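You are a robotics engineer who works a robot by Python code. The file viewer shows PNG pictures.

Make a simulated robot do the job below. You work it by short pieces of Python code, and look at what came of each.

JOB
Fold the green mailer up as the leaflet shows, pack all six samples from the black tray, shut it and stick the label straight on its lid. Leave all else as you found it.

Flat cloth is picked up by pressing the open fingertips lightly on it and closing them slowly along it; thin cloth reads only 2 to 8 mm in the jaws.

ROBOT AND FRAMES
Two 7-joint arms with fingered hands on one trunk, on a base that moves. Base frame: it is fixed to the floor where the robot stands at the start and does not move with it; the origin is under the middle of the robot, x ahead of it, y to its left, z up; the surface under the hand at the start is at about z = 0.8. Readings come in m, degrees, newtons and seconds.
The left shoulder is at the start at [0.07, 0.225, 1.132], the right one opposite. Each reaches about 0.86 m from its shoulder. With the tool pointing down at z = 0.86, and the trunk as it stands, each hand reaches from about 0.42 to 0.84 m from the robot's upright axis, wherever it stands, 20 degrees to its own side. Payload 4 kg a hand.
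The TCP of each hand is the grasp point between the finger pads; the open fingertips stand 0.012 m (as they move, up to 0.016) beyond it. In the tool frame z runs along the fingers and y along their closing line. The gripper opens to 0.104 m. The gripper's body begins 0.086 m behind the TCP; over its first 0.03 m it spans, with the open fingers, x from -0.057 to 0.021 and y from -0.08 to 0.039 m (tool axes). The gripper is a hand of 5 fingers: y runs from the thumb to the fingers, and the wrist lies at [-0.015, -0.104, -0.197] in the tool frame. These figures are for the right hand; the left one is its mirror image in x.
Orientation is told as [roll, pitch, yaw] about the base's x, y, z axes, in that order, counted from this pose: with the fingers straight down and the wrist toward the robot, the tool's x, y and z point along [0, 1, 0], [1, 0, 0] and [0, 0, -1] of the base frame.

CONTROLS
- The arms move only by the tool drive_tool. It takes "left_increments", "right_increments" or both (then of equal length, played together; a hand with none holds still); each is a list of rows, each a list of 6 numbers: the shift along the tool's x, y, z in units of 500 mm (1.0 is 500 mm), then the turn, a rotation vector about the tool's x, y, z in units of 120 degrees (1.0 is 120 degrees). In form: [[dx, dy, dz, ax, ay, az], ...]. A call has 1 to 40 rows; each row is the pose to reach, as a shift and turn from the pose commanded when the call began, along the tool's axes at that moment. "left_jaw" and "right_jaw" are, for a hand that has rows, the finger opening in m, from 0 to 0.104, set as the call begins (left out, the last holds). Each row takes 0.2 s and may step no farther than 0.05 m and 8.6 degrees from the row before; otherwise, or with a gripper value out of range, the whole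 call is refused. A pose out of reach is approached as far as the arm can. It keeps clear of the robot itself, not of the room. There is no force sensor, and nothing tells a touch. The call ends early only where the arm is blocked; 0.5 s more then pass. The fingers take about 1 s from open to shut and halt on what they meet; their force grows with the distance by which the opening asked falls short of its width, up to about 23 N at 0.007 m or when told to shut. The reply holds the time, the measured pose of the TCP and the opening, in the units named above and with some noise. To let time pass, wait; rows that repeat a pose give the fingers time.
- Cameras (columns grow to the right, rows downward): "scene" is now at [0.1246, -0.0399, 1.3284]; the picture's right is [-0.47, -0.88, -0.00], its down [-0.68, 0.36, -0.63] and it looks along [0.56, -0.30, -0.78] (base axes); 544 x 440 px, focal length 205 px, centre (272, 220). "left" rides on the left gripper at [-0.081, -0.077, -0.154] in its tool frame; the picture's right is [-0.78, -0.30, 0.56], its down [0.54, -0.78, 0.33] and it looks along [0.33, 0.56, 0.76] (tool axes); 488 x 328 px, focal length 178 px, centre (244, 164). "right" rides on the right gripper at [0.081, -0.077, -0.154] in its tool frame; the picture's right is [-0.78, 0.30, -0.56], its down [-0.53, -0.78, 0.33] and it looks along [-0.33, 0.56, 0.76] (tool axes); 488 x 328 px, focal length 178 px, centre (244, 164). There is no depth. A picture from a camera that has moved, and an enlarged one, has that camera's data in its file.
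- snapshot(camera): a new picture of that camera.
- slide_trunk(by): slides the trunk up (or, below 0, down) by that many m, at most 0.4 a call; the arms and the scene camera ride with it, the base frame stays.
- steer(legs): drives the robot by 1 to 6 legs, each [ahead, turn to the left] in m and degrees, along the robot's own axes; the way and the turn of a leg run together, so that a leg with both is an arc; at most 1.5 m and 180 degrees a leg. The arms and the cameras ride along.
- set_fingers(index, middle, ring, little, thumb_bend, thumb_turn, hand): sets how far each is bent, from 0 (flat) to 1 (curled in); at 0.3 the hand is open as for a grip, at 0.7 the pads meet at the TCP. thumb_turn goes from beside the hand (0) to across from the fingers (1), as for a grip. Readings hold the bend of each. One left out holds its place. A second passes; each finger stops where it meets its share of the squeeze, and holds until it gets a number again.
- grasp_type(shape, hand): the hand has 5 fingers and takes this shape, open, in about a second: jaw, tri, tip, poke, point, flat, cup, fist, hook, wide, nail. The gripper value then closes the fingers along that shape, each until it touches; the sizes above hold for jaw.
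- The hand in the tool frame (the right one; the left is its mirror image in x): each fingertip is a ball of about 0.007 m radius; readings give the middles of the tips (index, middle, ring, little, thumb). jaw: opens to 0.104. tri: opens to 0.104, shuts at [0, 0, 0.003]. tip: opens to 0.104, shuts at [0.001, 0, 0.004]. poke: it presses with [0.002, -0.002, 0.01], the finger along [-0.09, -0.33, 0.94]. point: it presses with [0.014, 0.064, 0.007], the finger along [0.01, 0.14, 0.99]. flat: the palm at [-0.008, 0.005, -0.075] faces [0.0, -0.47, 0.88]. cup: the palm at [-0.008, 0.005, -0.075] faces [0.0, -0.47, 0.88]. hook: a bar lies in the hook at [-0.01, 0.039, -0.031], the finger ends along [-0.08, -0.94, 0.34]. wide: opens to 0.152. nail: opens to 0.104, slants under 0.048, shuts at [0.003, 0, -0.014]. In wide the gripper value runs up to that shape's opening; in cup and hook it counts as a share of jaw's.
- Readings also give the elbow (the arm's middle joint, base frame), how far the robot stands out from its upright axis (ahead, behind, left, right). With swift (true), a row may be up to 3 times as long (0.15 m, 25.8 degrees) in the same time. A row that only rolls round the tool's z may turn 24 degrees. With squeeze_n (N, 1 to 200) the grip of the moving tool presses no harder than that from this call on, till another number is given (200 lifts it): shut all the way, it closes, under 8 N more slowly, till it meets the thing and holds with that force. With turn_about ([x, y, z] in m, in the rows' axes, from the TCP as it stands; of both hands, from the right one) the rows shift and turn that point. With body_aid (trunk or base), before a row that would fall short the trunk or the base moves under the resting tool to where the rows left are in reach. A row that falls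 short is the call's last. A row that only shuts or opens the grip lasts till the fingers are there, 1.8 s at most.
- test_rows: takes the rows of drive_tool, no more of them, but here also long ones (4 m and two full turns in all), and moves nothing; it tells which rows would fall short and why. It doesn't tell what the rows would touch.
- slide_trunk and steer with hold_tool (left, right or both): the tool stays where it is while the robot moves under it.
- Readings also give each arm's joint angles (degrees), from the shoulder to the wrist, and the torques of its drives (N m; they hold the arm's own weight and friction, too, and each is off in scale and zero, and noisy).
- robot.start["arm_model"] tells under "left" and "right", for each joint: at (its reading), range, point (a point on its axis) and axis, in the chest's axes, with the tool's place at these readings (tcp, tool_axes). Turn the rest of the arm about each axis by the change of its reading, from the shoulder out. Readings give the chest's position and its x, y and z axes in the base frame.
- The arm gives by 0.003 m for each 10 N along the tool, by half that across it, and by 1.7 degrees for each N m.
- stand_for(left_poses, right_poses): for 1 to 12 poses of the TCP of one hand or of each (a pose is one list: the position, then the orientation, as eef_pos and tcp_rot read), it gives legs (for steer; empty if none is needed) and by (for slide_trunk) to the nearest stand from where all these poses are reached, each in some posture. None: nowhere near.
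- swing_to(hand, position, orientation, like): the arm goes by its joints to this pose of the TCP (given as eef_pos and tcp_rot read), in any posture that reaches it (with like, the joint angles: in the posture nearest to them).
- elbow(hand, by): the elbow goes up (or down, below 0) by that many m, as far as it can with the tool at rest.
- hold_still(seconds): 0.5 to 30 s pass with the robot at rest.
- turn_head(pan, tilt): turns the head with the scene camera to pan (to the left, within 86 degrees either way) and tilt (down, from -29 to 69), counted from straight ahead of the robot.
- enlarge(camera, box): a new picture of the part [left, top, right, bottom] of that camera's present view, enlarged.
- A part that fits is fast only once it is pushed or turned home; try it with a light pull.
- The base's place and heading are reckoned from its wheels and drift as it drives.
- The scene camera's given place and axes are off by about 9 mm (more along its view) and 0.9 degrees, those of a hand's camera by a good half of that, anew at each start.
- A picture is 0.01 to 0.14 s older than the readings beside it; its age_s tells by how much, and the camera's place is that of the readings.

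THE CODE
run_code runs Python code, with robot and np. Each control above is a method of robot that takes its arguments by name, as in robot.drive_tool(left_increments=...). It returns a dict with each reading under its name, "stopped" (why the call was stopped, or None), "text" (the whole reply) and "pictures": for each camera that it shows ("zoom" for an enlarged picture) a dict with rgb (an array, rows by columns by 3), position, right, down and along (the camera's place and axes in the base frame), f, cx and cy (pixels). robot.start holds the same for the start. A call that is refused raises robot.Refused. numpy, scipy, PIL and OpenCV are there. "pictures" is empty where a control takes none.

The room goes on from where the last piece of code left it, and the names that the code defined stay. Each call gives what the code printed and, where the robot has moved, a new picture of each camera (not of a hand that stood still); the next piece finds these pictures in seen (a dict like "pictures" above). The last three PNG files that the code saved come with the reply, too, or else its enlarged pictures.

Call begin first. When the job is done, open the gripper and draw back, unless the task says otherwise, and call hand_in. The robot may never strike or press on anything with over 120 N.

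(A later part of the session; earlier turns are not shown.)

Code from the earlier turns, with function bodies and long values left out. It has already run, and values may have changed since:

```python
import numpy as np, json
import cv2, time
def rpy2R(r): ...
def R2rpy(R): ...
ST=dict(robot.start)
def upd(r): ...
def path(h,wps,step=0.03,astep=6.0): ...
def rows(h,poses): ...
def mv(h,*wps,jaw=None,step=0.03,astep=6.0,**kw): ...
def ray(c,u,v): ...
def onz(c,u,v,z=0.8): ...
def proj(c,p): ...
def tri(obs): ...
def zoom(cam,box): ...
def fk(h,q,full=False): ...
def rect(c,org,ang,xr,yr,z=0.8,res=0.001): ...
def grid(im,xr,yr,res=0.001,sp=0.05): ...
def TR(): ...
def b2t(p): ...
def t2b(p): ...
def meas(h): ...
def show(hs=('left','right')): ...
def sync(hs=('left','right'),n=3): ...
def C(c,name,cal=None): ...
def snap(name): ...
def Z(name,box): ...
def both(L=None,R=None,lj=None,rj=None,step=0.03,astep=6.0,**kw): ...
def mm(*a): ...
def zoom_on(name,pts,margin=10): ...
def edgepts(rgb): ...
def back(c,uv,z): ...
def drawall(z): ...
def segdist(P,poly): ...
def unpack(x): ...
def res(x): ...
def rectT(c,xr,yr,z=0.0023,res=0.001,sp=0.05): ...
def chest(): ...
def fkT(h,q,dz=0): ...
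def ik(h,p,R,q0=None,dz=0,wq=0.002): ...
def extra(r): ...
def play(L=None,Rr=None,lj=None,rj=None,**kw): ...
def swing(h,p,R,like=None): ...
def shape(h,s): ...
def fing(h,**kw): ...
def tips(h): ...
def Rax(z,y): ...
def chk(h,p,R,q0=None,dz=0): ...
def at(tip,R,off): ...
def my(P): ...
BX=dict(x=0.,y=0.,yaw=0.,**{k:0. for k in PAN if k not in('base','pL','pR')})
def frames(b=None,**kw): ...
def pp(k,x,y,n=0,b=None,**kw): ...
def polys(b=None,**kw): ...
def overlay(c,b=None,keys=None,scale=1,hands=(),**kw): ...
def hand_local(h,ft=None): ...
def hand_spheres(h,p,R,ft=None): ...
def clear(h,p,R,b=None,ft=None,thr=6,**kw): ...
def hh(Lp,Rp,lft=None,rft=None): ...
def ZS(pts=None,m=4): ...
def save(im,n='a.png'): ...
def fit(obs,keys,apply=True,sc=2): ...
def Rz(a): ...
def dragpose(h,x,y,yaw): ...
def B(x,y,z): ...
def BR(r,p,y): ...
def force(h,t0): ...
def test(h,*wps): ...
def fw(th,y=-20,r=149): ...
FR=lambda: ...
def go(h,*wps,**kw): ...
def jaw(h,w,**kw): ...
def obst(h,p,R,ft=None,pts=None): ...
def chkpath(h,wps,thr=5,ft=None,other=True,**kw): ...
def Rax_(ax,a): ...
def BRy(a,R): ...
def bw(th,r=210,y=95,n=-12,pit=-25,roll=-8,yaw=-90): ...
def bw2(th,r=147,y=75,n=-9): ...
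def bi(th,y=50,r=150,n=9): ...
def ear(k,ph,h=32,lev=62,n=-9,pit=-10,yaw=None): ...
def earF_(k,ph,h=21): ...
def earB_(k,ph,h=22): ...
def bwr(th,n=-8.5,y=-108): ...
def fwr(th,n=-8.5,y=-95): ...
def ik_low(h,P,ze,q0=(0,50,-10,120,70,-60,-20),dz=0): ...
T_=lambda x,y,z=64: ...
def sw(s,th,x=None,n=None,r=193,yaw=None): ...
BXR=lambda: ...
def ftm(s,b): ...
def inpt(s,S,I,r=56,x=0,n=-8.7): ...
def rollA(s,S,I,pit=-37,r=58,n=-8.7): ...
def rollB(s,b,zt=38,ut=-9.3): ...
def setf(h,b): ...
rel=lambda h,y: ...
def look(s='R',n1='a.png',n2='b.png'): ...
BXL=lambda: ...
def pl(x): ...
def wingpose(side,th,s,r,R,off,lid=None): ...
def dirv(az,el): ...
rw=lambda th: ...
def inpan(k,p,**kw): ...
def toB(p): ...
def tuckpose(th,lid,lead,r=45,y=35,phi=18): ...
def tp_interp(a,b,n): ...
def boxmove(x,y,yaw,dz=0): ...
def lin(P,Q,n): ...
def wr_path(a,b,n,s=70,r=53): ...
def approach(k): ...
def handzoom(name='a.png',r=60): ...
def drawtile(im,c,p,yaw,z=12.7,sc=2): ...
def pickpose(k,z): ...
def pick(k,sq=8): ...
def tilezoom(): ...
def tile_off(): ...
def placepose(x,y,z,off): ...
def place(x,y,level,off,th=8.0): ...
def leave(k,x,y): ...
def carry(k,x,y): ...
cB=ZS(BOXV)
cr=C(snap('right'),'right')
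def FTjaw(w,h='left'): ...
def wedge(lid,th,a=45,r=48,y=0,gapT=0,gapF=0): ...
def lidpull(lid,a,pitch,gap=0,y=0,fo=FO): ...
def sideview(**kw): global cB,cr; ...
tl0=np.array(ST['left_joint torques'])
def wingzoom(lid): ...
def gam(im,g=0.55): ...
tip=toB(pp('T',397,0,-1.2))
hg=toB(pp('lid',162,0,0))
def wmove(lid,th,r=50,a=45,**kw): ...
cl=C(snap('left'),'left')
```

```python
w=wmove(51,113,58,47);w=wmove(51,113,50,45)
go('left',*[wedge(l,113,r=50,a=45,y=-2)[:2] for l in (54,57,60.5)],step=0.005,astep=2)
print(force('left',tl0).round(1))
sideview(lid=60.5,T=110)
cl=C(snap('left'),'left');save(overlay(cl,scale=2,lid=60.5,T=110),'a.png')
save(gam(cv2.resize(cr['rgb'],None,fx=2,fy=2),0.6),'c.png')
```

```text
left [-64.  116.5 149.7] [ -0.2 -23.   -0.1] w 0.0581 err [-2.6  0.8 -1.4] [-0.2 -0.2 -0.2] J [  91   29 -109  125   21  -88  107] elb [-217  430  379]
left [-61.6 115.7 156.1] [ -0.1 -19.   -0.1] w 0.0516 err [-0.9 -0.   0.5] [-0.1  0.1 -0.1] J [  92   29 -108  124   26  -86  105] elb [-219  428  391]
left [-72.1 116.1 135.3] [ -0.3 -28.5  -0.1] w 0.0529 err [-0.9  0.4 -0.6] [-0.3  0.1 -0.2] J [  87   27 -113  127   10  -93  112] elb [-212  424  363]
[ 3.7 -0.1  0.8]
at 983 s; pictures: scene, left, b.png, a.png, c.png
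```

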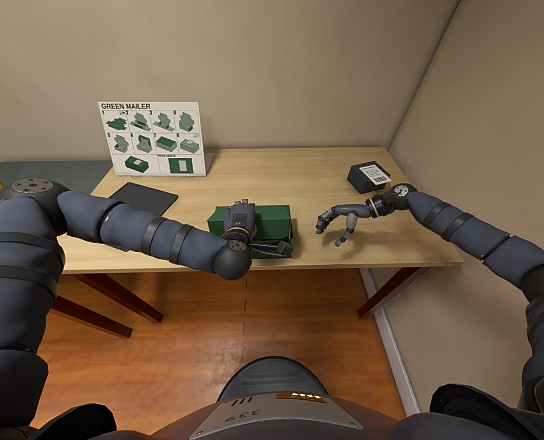

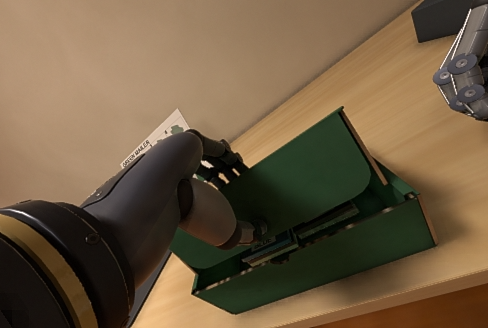

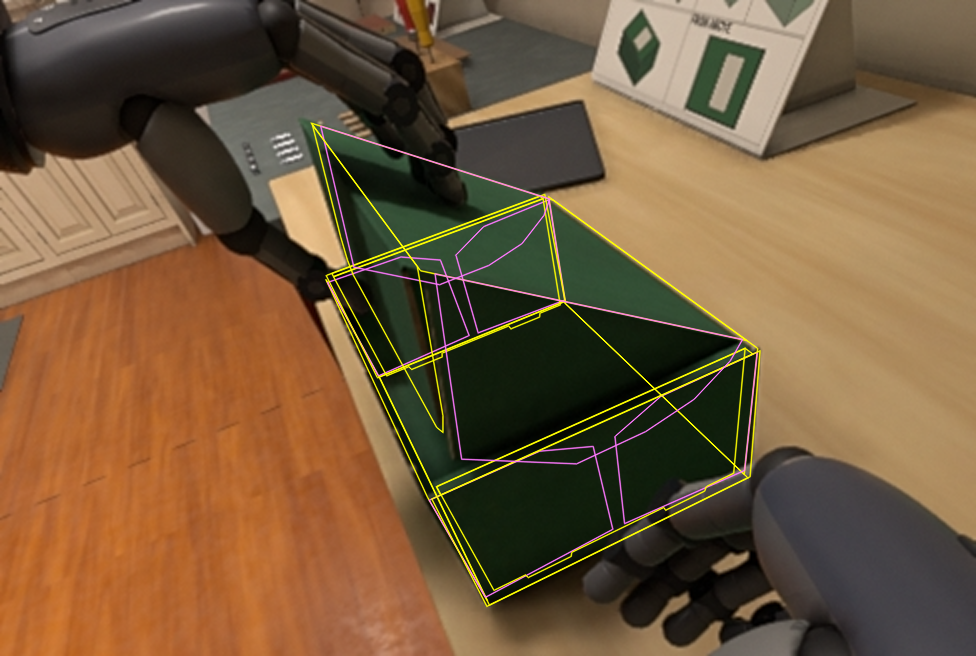

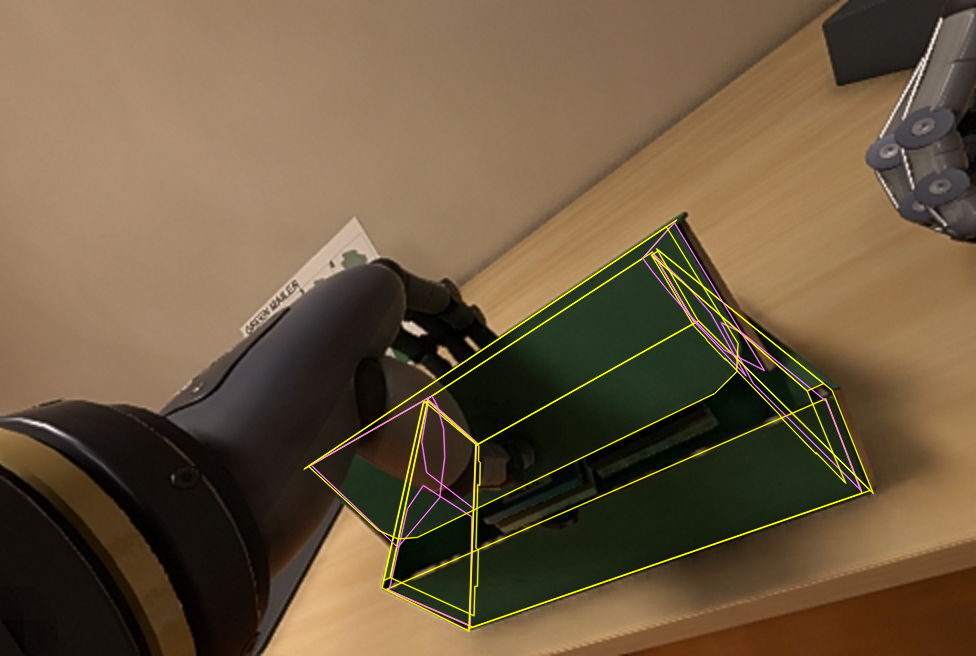

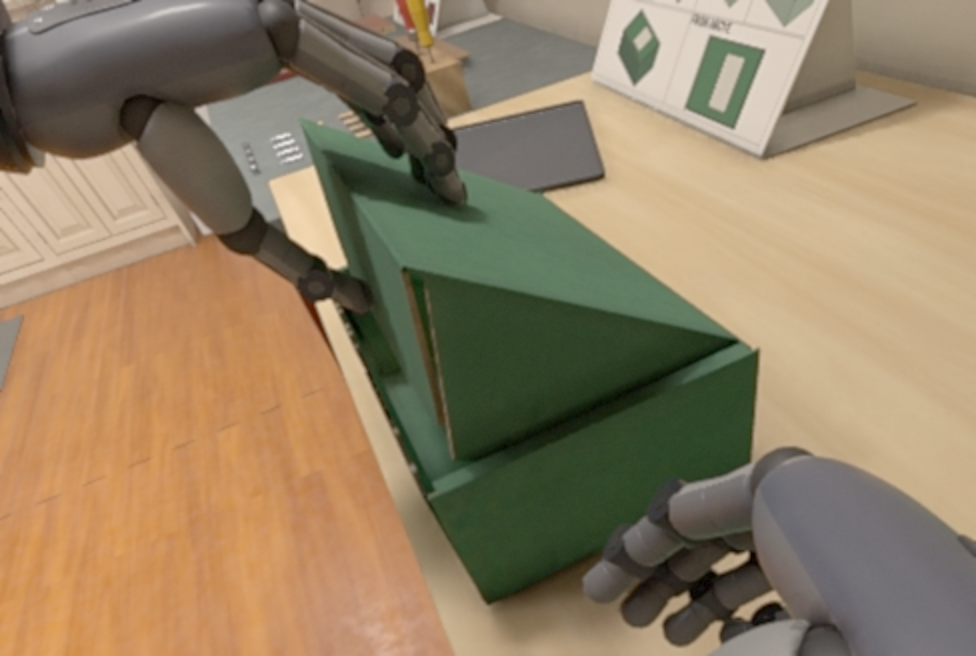

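```python
go('left',*[wedge(l,113,r=50,a=45,y=-2)[:2] for l in (63,66,68,70)],step=0.005,astep=2)
print(force('left',tl0).round(1),toB(tips('left')[4]),[inpan('lid',t,lid=70).tolist() for t in tips('left')[:2]])
cl=C(snap('left'),'left');save(gam(cv2.resize(cl['rgb'],None,fx=2,fy=2),0.6),'a.png')
# release thumb: keep fingers on the lid
for gT in (5,12,22):
    w=wmove(70,110,46,45,gapT=gT)
print(toB(tips('left')[4]))
sideview(lid=70,T=100)
save(gam(cv2.resize(cr['rgb'],None,fx=2,fy=2),0.6),'b.png')
cl=C(snap('left'),'left');save(gam(cv2.resize(cl['rgb'],None,fx=2,fy=2),0.6),'c.png')
```

```text
left [-79.8 116.9 115.3] [  0.1 -38.3  -0.1] w 0.0523 err [-1.4  1.2  0.5] [ 0.1 -0.2 -0. ] J [  83   23 -121  125   -5 -100  117] elb [-211  402  335]
[ 5.2 -1.7 -0.9] [-72.3  -0.3  91.1] [[277.1, -6.6, -9.2], [277.2, 10.0, -8.3]]
left [-81.9 115.6 118.6] [  0.1 -31.5   0. ] w 0.055 err [-0.1 -0.1  1.3] [ 0.1 -0.2  0.1] J [  85   25 -117  127    3  -97  114] elb [-213  414  345]
left [-86.6 116.8 116.9] [  0.2 -28.4  -0.1] w 0.0588 err [-1.5  1.1 -0.6] [0.2 0.  0. ] J [  85   26 -115  127    7  -95  113] elb [-211  416  346]
left [-92.  115.9 116.8] [  0.3 -25.   -0.1] w 0.0712 err [-2.1  0.2 -1. ] [ 0.3 -0.   0. ] J [  86   26 -114  128   12  -94  112] elb [-213  418  353]
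[-99.3  -2.1  95. ]
at 987 s; pictures: scene, left, a.png, b.png, c.png
```

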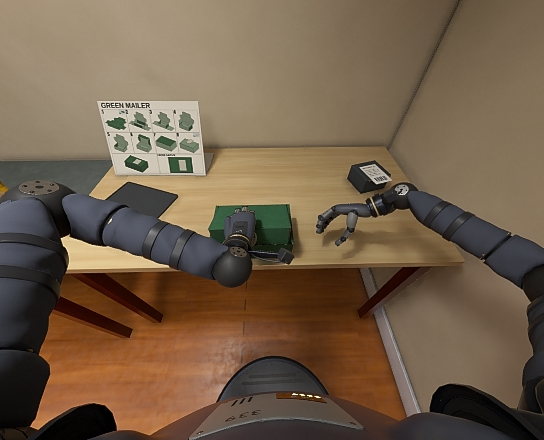

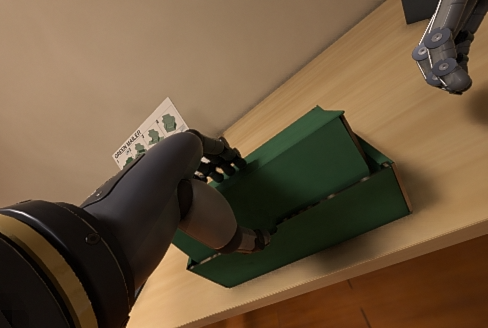

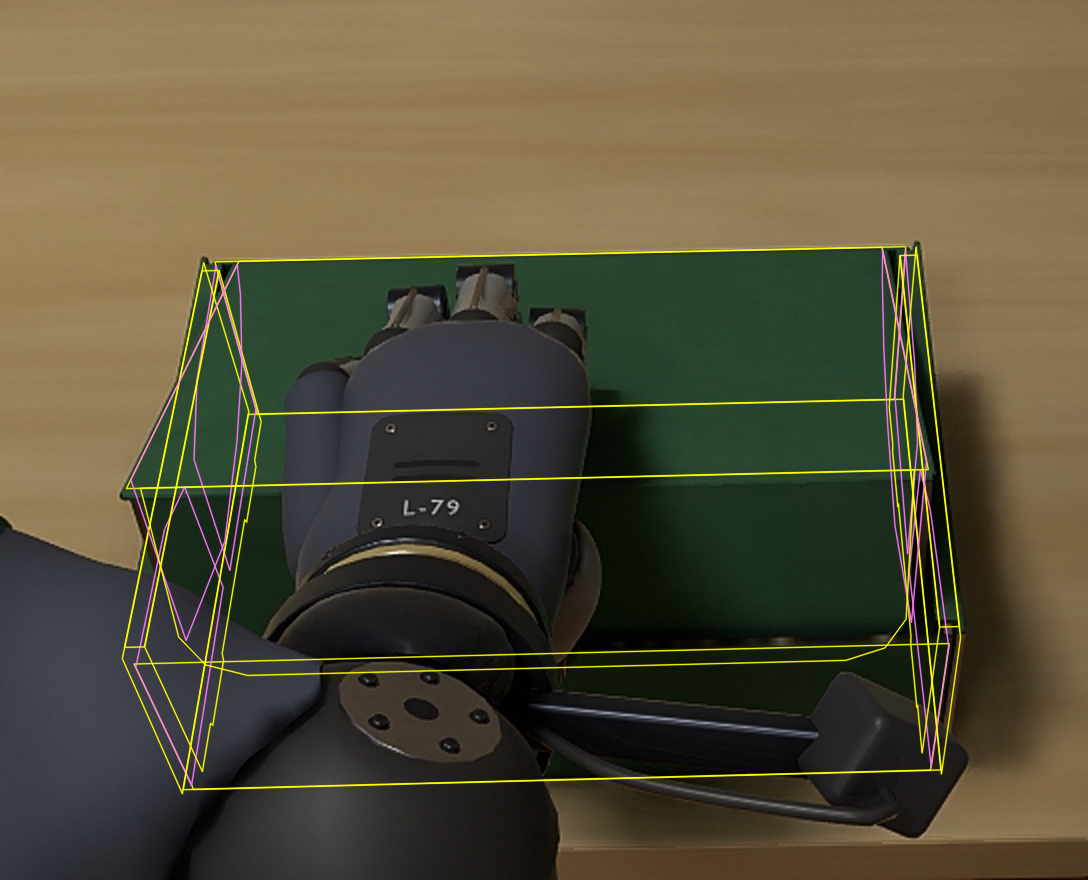

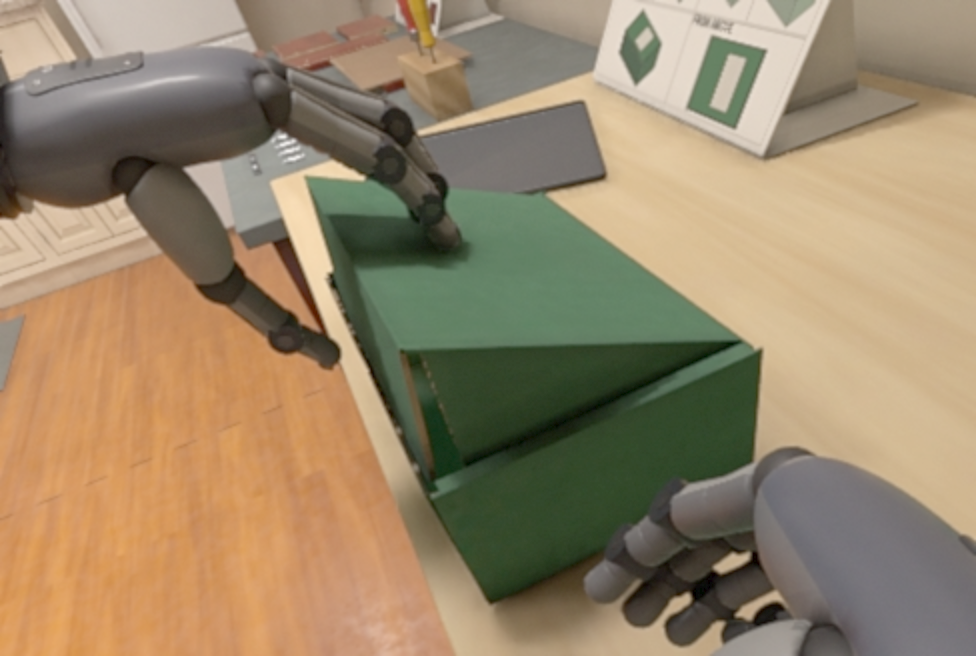

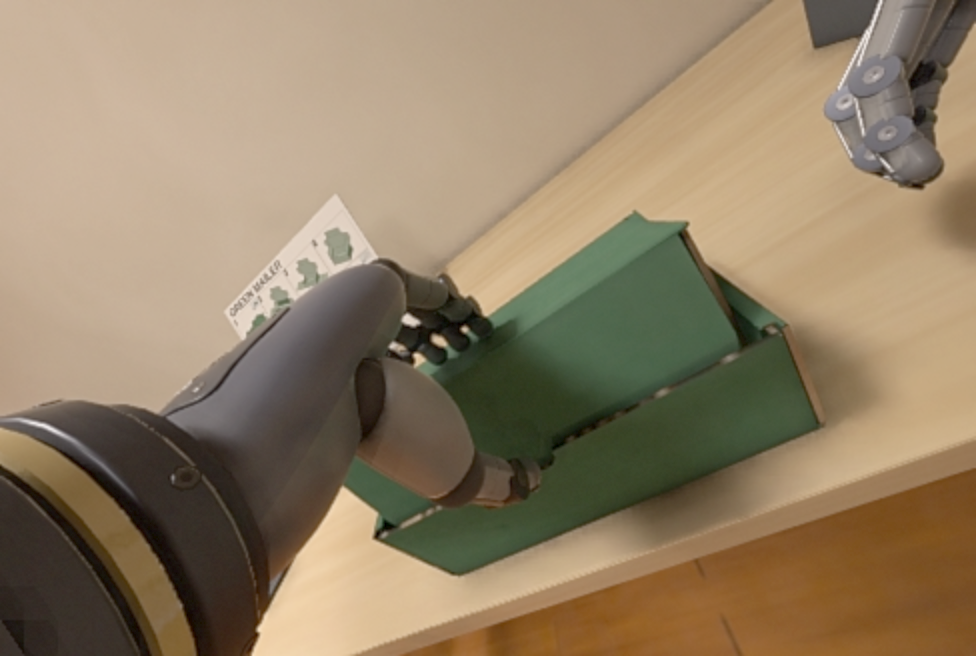

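```python
f=np.array(ST['left_fingertips']);FO2=np.array([0.0025,(f[0,1]+f[1,1])/2,0.004])
tl1=np.array(ST['left_joint torques'])
for l,a,pt in ((75,42,-22),(80,40,-19),(85,38,-16),(89,38,-14),(92,38,-13)):
    P=lidpull(l,a,pt,y=0,fo=FO2)
    go('left',P,step=0.005,astep=2);F_=force('left',tl1);print(l,F_.round(1),toB(tips('left')[0]),toB(tips('left')[4]))
    if F_[2]>20: break
sideview(lid=92,T=90)
save(gam(cv2.resize(cr['rgb'],None,fx=2,fy=2),0.6),'b.png')
cl=C(snap('left'),'left');save(gam(cv2.resize(cl['rgb'],None,fx=2,fy=2),0.6),'c.png')
```

```text
left [-99.9 115.8 110.2] [  0.3 -22.1  -0.2] w 0.0687 err [-0.7  0.6 -1.3] [ 0.3 -0.1 -0.1] J [  86   27 -113  128   15  -93  112] elb [-218  421  351]
75 [ 1.6 -1.7 -1.5] [-28.   -7.7 122.3] [-108.2   -2.1   90.4]
left [-105.9  117.5  104.5] [ -0.1 -19.2   0. ] w 0.0685 err [-0.9  2.3  0.1] [-0.1 -0.2 -0. ] J [  85   27 -112  128   17  -92  111] elb [-216  420  350]
80 [ 1.2 -0.4  0.9] [-33.9  -5.5 114.6] [-115.1   -0.7   86.8]
left [-110.9  117.2   95.8] [  0.2 -16.1   0. ] w 0.0687 err [-1.  2. -1.] [ 0.2 -0.1  0.1] J [  85   27 -111  128   20  -91  110] elb [-215  423  347]
85 [ 1.8 -2.  -1. ] [-38.3  -6.6 103.6] [-121.    -0.9   80.3]
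left [-112.7  116.6   89. ] [  0.3 -14.4   0. ] w 0.0679 err [-1.2  1.4 -0.9] [ 0.3 -0.4  0.1] J [  85   27 -112  127   22  -90  110] elb [-218  424  345]
89 [ 1.8 -1.5 -1. ] [-39.9  -7.2  95.6] [-123.3   -1.5   74.7]
left [-113.7  116.9   84.4] [ -0.  -13.2   0. ] w 0.0688 err [-1.5  1.7  0. ] [ 0.  -0.2  0. ] J [  85   27 -112  126   23  -89  110] elb [-217  425  345]
92 [-0.1 -1.  -0.1] [-40.9  -6.9  90.1] [-124.6   -1.2   71. ]
at 992 s; pictures: scene, left, a.png, b.png, c.png
```

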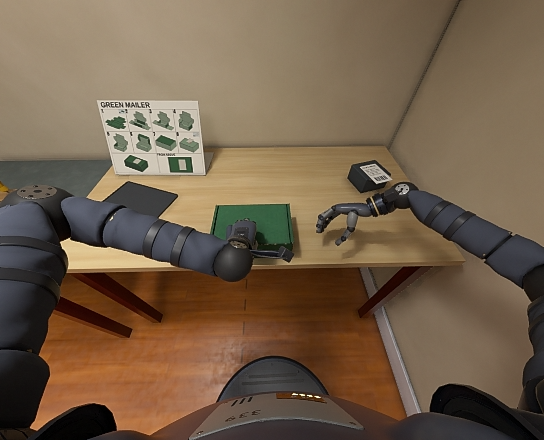

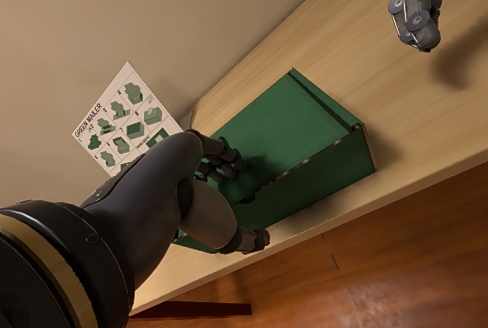

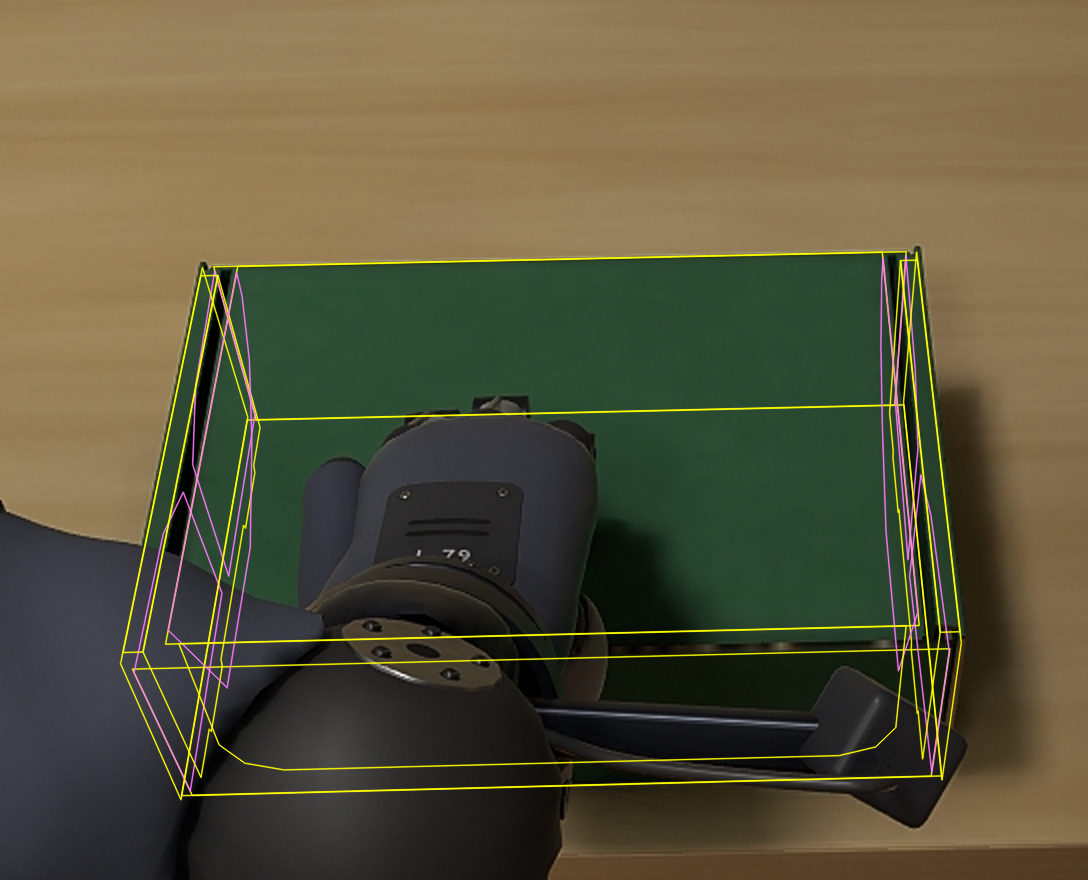

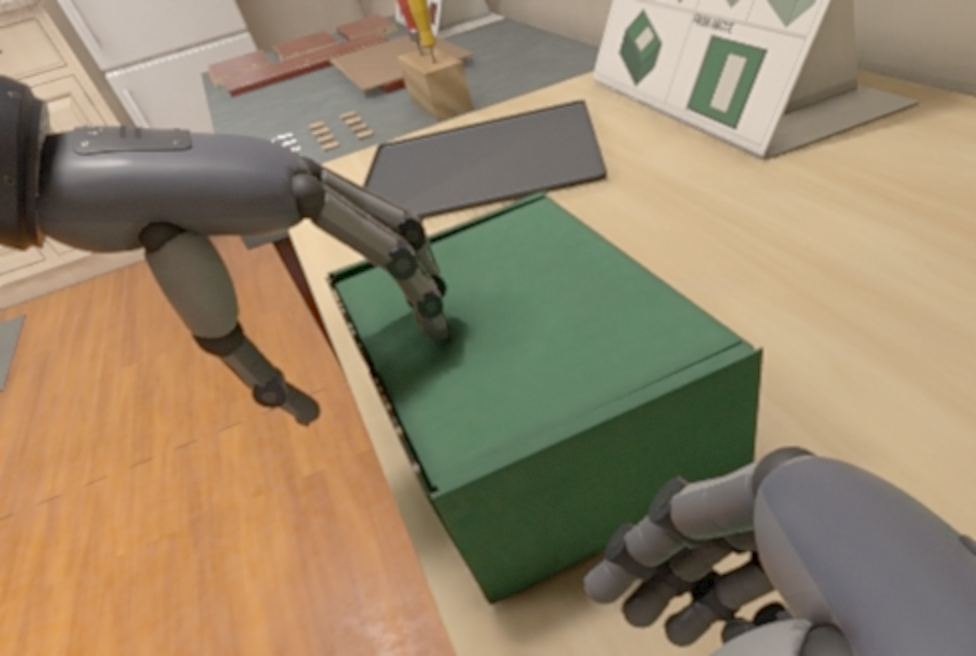

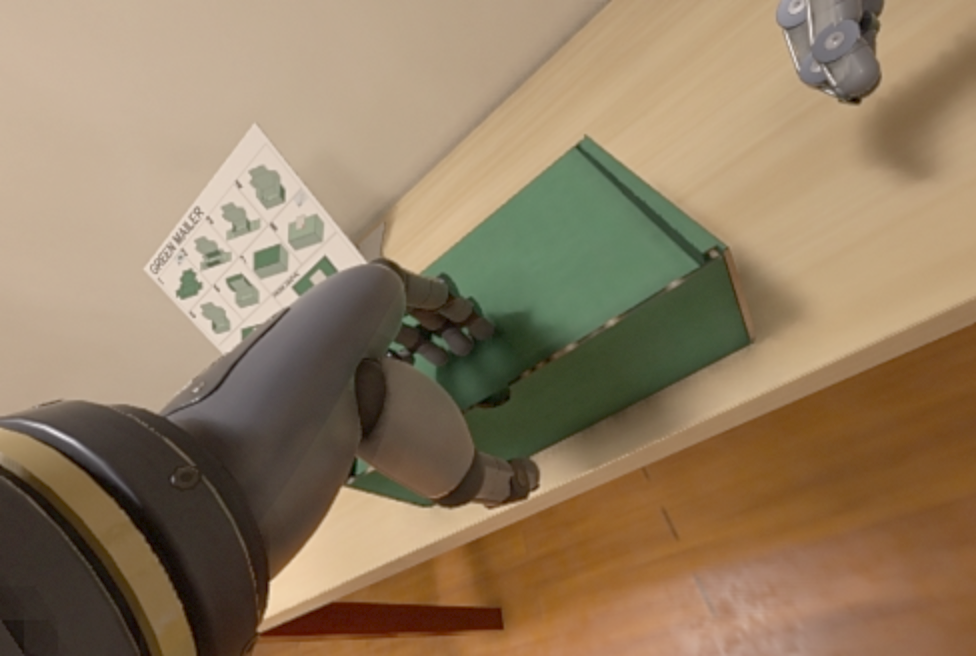

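```python
go('left',lidpull(92.8,38,-13,fo=FO2),step=0.005);print(force('left',tl1).round(1),toB(tips('left')[0]))
go('left',lidpull(92,38,-13,gap=12,fo=FO2),step=0.004)
go('left',(B(-70,30,140),BR(0,-8,-10)),(B(-60,200,160),BR(0,-5,-50)))
upd(robot.hold_still(seconds=3))
BX.update(lid=92,T=90)
sideview()
save(gam(cv2.resize(cr['rgb'],None,fx=2,fy=2),0.6),'b.png');save(gam(cv2.resize(cB['rgb'],None,fx=2,fy=2),0.7),'a.png')
cl=C(zoom_on('left',[B(a,b,z) for a in(-90,90) for b in (-130,130) for z in (0,90)],4),'left');save(gam(cv2.resize(cl['rgb'],None,fx=2,fy=2),0.6),'c.png')
```

```text
left [-113.6  116.9   84. ] [ -0.  -13.3   0.1] w 0.0688 err [-1.3  1.7  1.3] [ 0.  -0.3  0.1] J [  85   27 -112  126   22  -89  110] elb [-217  425  345]
[-0.8  0.6  2.6] [-40.8  -6.8  89.8]
left [-112.8  115.8   95.4] [ -0.1 -13.   -0.1] w 0.0688 err [-0.6  0.6 -1. ] [-0.1  0.  -0.1] J [  86   28 -110  127   24  -89  109] elb [-217  426  351]
left [-92.8 320.2 161.4] [ -0.2  -5.  -49.9] w 0.0688 err [-1.4  2.5  1.4] [-0.1  0.2  0.1] J [ 111   73 -120  114  104  -38  -19] elb [-409  598  411]
at 1000 s; pictures: scene, left, b.png, a.png, c.png
```

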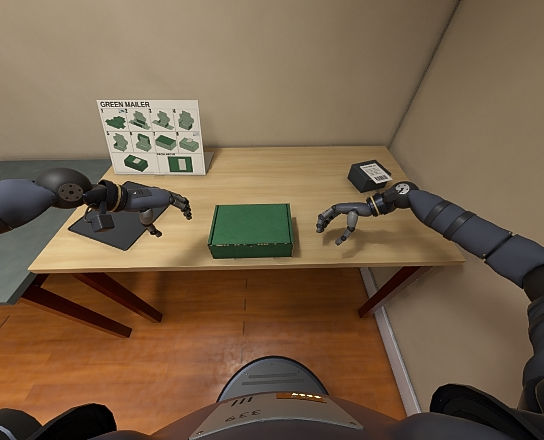

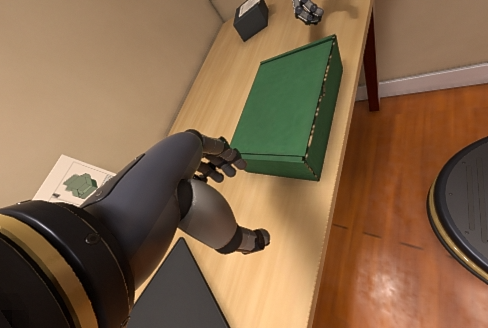

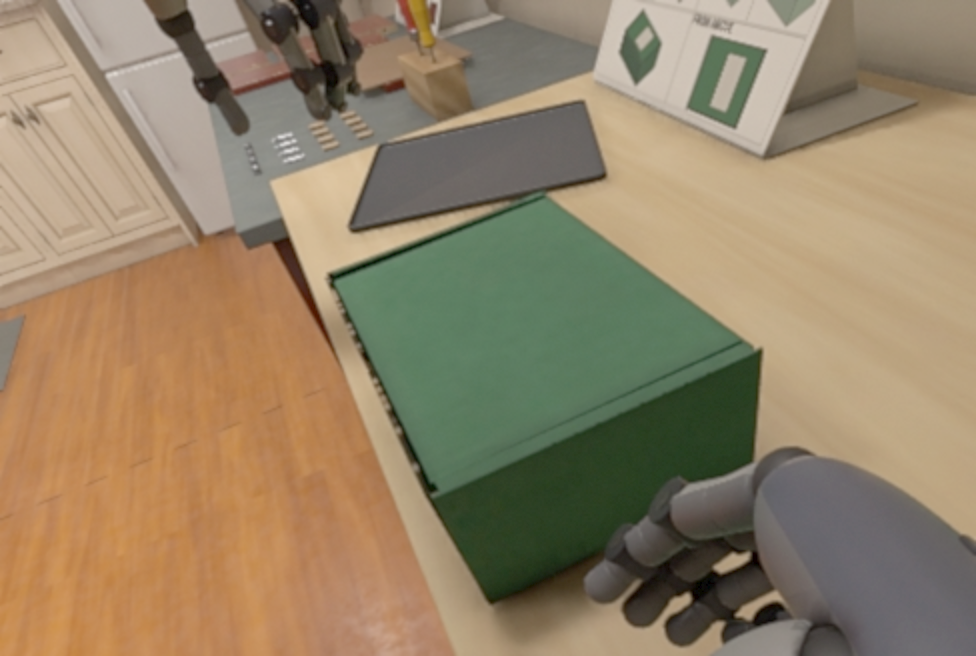

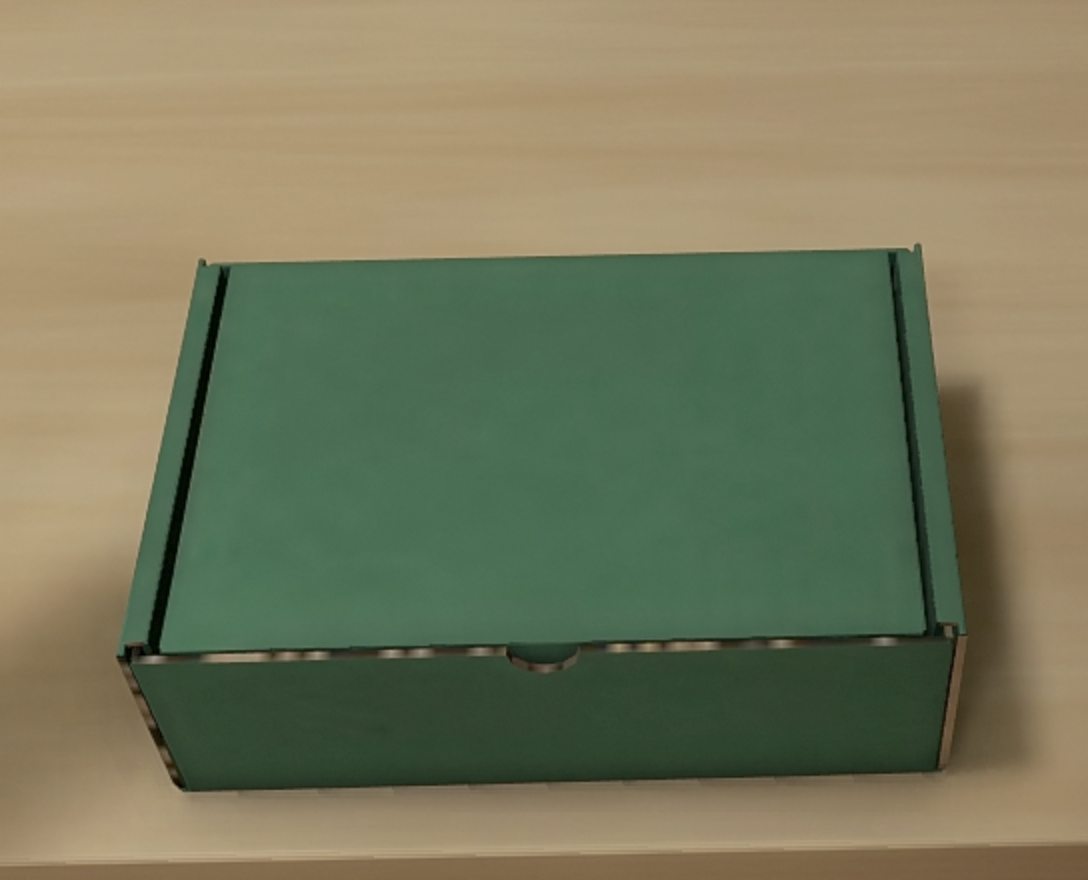

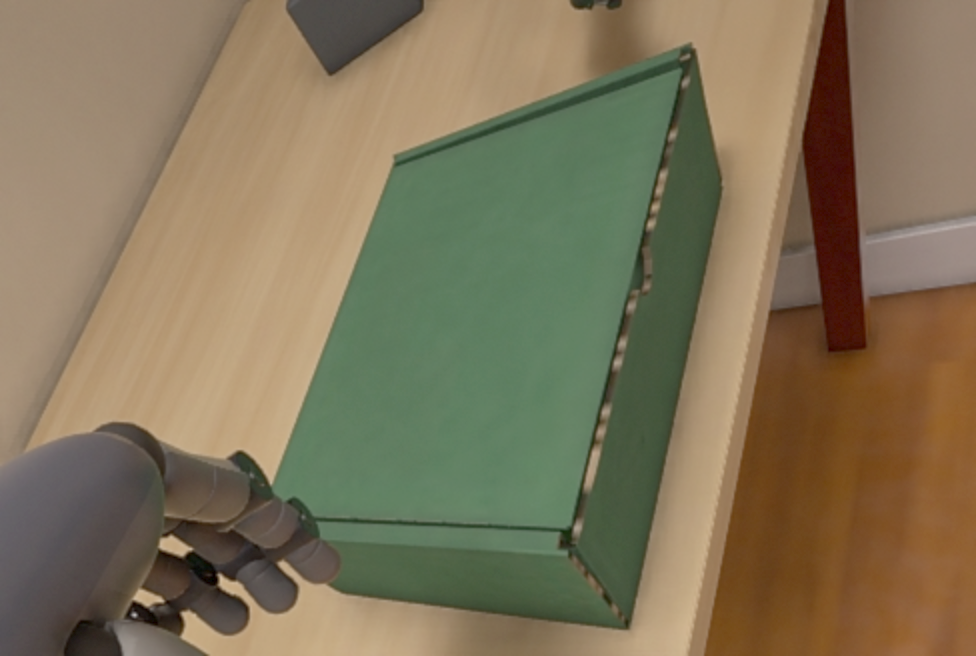

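```python
DISP=[mm(x,y,z) for x,y in((177,-318),(277,-287),(311,-397),(209,-425),(154,-349),(177,-419)) for z in(0,85)]
wps=[(mm(-60,-160,160),rpy2R([20,0,25])),(mm(40,-330,150),rpy2R([0,-20,-10]))]
chkpath('right',wps,thr=20);go('right',*wps);sync(('right',),1)
cS=ZS(DISP,3);save(gam(cv2.resize(cS['rgb'],None,fx=2,fy=2,interpolation=cv2.INTER_CUBIC),0.7),'a.png')
cl=C(zoom_on('left',DISP,3),'left');save(gam(cv2.resize(cl['rgb'],None,fx=2,fy=2,interpolation=cv2.INTER_CUBIC),0.7),'b.png')
```

```text
path {} other hand (372, 'idx', 'idx') printer (107, 'idx') test None
right [  41.3 -328.1  150.2] [  0.1 -20.1  -9.7] w 0.0502 err [1.3 1.9 0.2] [ 0.1 -0.1  0.3] J [ 61  71 -69 105  31 -49  64] elb [-393 -469  328]
at 1003 s; pictures: scene, right, a.png, b.png
```

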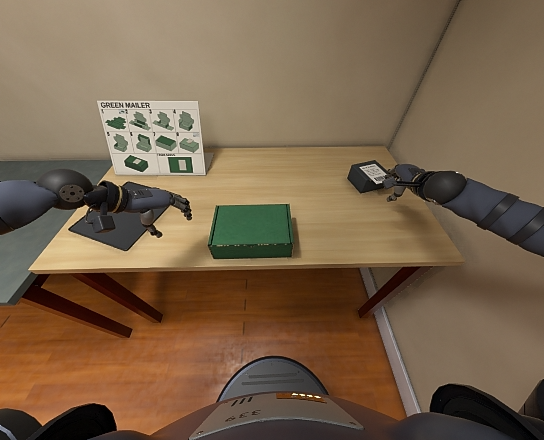

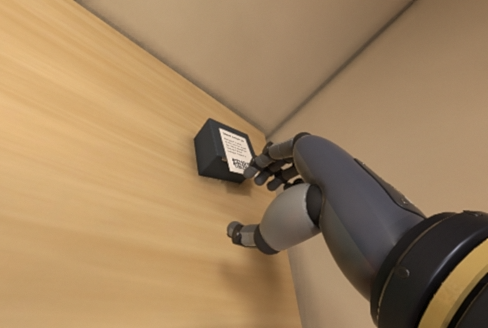

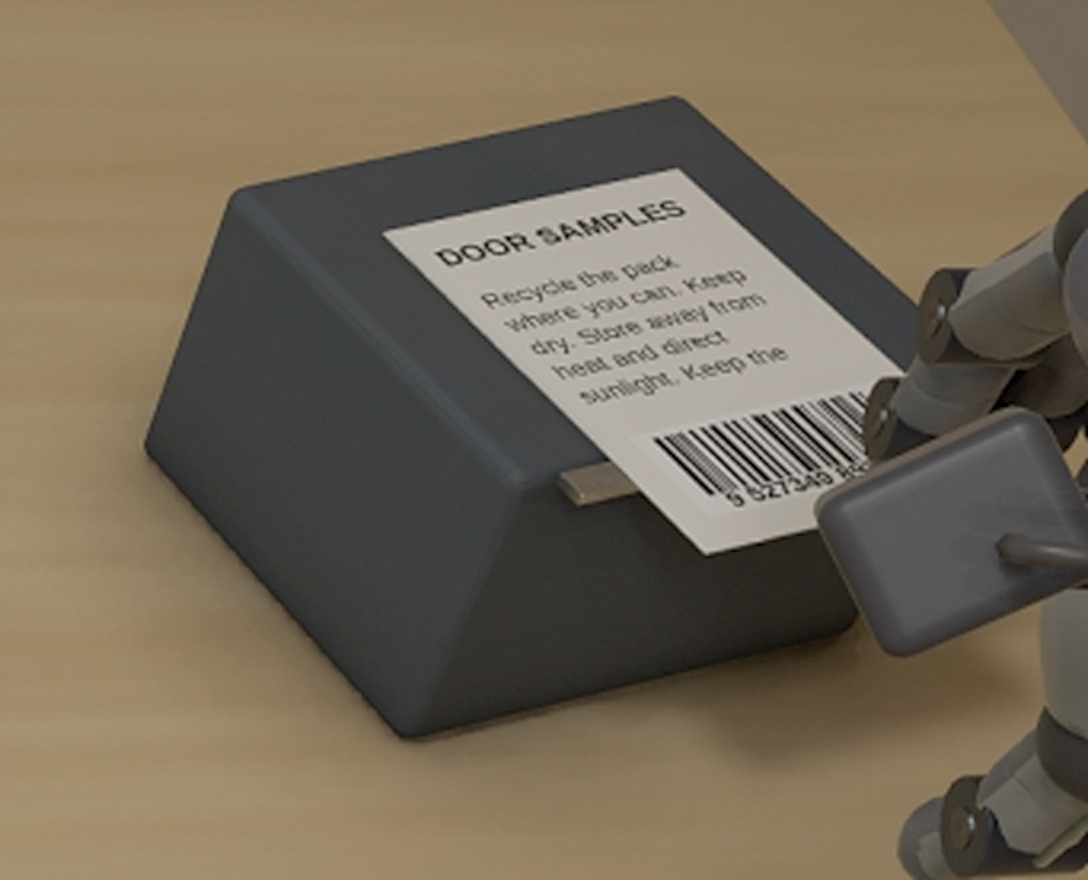

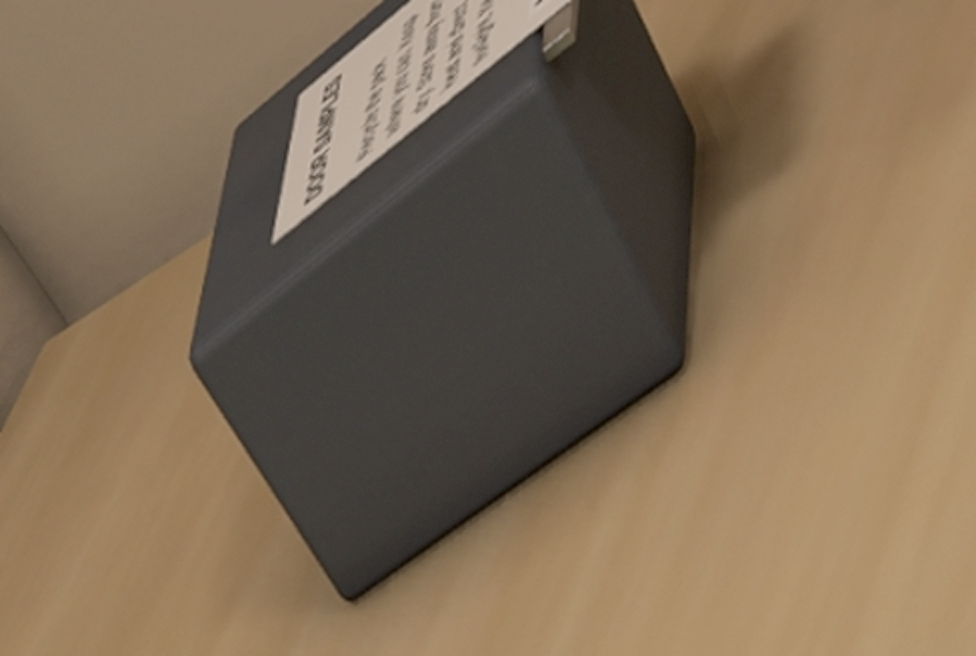

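```python
go('right',(mm(30,-400,110),rpy2R([0,-25,-5])));sync(('right',),2)
cr=C(zoom_on('right',DISP,3),'right');save(gam(cv2.resize(cr['rgb'],None,fx=2.5,fy=2.5,interpolation=cv2.INTER_CUBIC),0.7),'b.png')
cS=ZS(DISP,3);save(gam(cv2.resize(cS['rgb'],None,fx=2,fy=2,interpolation=cv2.INTER_CUBIC),0.7),'a.png')
```

```text
right [  29.9 -401.3  110.4] [  0.1 -24.7  -5.2] w 0.0502 err [-0.1 -1.3  0.4] [ 0.1  0.3 -0.1] J [ 52  78 -70  98  23 -26  67] elb [-433 -484  331]
at 1005 s; pictures: scene, right, b.png, a.png
```

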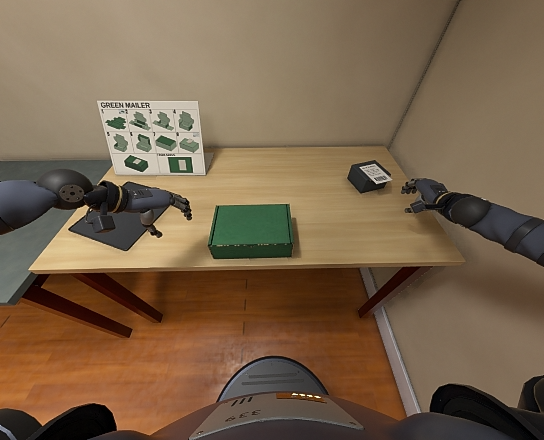

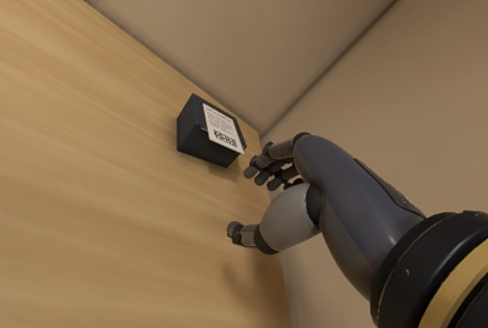

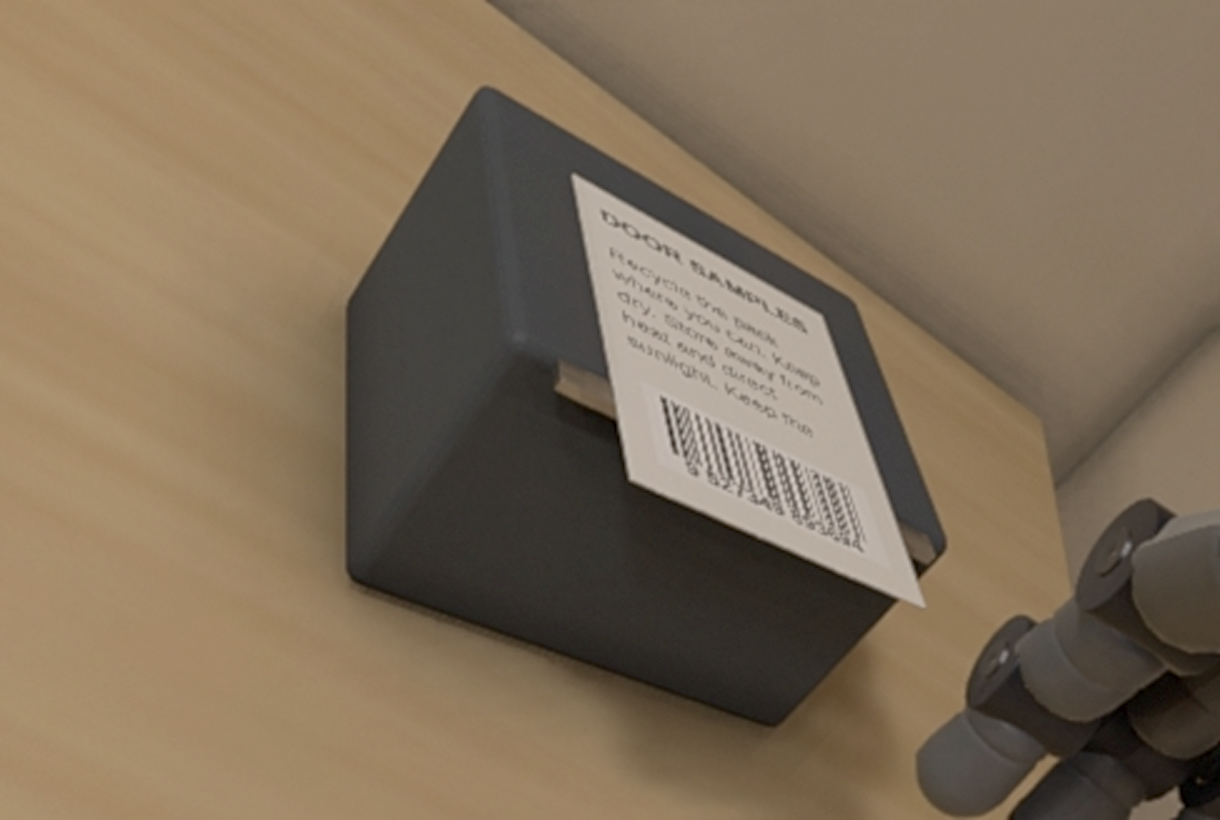

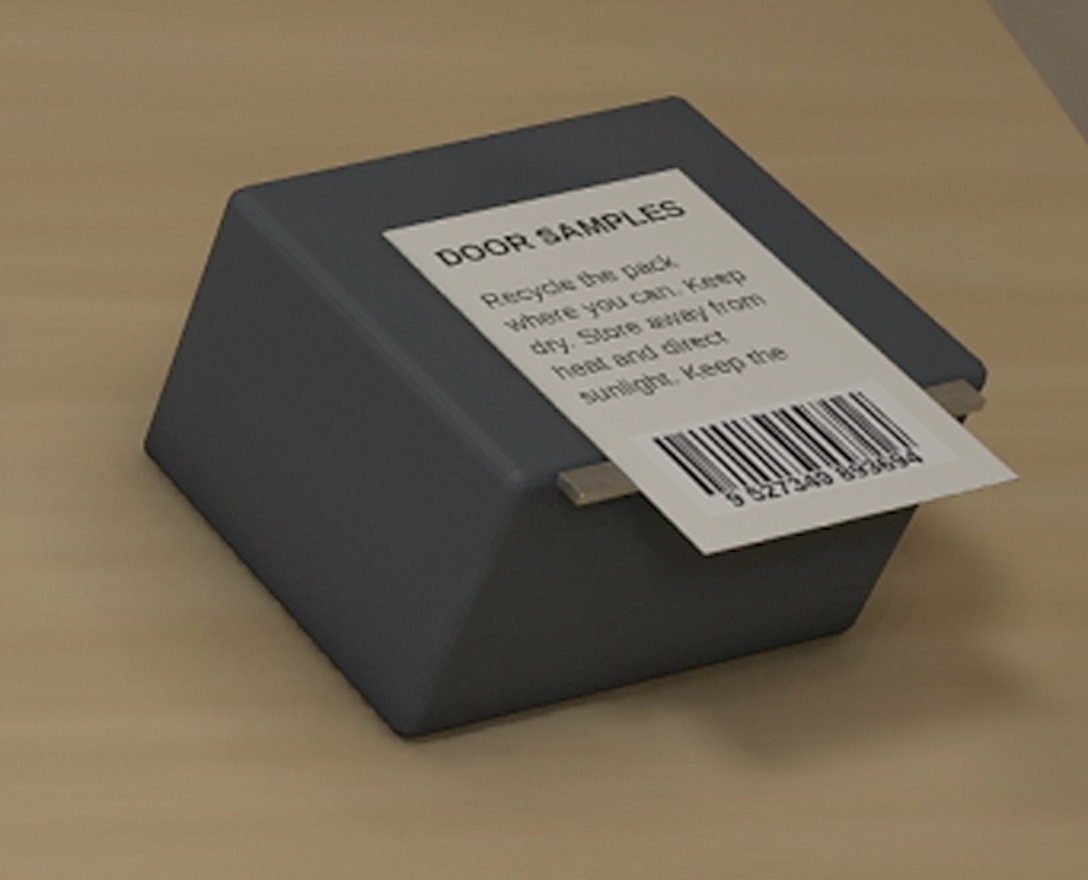

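```python
A_=[(705,554),(1019,477),(679,168),(383,232),(579,497),(986,398)];B_=[(629,481),(926,606),(821,315),(571,173),(556,383),(934,556)]
LP=[]
for a,b in zip(A_,B_):
    p,e=tri([(cS,a[0]/2,a[1]/2),(cr,b[0]/2.5,b[1]/2.5)]);LP.append(p);print((p*1000).round(1),np.round(np.array(e)*1000,1))
LP=np.array(LP);u=(LP[3]-LP[0]+LP[2]-LP[1])/2;v=(LP[0]-LP[1]+LP[3]-LP[2])/2
print(np.linalg.norm(u),np.linalg.norm(v),np.degrees(np.arctan2(u[1],u[0])),np.degrees(np.arctan2(v[1],v[0]))-90,(LP[4]-LP[0])@u/np.linalg.norm(u))
```

```text
[ 158.8 -356.5   73.9] [0.5 0.5]
[ 177.6 -427.6   76.7] [0.8 0.8]
[ 286.6 -395.7   76.6] [0.6 0.6]
[ 266.  -323.1   75.9] [0.5 0.5]
[ 178.3 -337.6   73. ] [0.3 0.3]
[ 206.  -433.1   74.5] [0.6 0.6]
0.11285543609208454 0.07456085626046688 16.801272797072446 15.343009369860553 0.024088189664731363
at 1005 s; pictures: none, as the robot has not moved
```

```python
go('right',(mm(-40,-260,190),rpy2R([0,-45,16])))
shape('right','tri');jaw('right',0.03);print(np.round(np.array(ST['right_fingertips'])*1000,1).tolist())
DAT=[]
for b,t in ((0.66,0.40),(0.70,0.45),(0.74,0.50),(0.77,0.53),(0.80,0.50),(0.55,0.56),(0.55,0.60),(0.55,0.64),(0.55,0.68)):
    fing('right',index=b,middle=b,thumb_bend=t);f=np.round(np.array(ST['right_fingertips'])*1000,1);DAT.append((b,t,f));print(b,t,ST['right_bend'],f[[0,1,4]].tolist())
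```

```text
right [ -38.1 -260.7  187.9] [ -0.6 -45.1  16.5] w 0.0502 err [ 1.9 -0.7 -2.1] [-0.4 -0.2  0.1] J [ 33  88 -58 123 -42 -24 122] elb [-484 -490  365]
right w 0.0287 [0.6, 0.61, 0.96, 0.97, 0.6, 1.0]
[[8.0, 20.1, 3.5], [-9.0, 21.0, 2.4], [-25.0, -6.9, -56.2], [-35.7, -7.5, -61.7], [0.5, -18.3, 1.8]]
0.66 0.4 [0.66, 0.66, 0.95, 0.96, 0.44, 1.0] [[6.1, 13.6, 4.3], [-10.6, 12.8, 3.9], [-3.5, -45.4, 3.3]]
0.7 0.45 [0.69, 0.7, 0.95, 0.96, 0.51, 1.0] [[5.7, 6.9, 4.9], [-10.5, 7.7, 4.2], [-2.0, -40.4, 2.2]]
0.74 0.5 [0.74, 0.74, 0.95, 0.96, 0.58, 1.0] [[6.8, -1.2, -0.8], [-9.1, -0.1, -2.9], [-2.1, -34.2, 2.3]]
0.77 0.53 [0.77, 0.77, 0.95, 0.96, 0.58, 1.0] [[5.7, -8.8, -7.4], [-10.6, -6.1, -9.9], [-1.0, -29.5, 2.6]]
0.8 0.5 [0.8, 0.8, 0.95, 0.96, 0.58, 1.0] [[5.3, -12.1, -14.0], [-10.2, -10.6, -15.9], [-1.2, -33.9, 2.7]]
0.55 0.56 [0.56, 0.56, 0.95, 0.96, 0.58, 1.0] [[6.3, 26.3, 3.7], [-11.0, 25.4, 4.0], [0.8, -26.1, 3.2]]
0.55 0.6 [0.56, 0.55, 0.95, 0.96, 0.59, 1.0] [[6.3, 26.3, 3.7], [-11.6, 26.3, 4.0], [-0.3, -21.0, 4.3]]
0.55 0.64 [0.56, 0.55, 0.95, 0.96, 0.63, 1.0] [[6.3, 26.3, 3.7], [-11.6, 26.3, 4.0], [0.2, -15.9, 3.1]]
0.55 0.68 [0.56, 0.55, 0.95, 0.96, 0.68, 1.0] [[6.3, 26.3, 3.7], [-11.6, 26.3, 4.0], [1.8, -11.0, 2.4]]
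at 1018 s; pictures: scene, right
```

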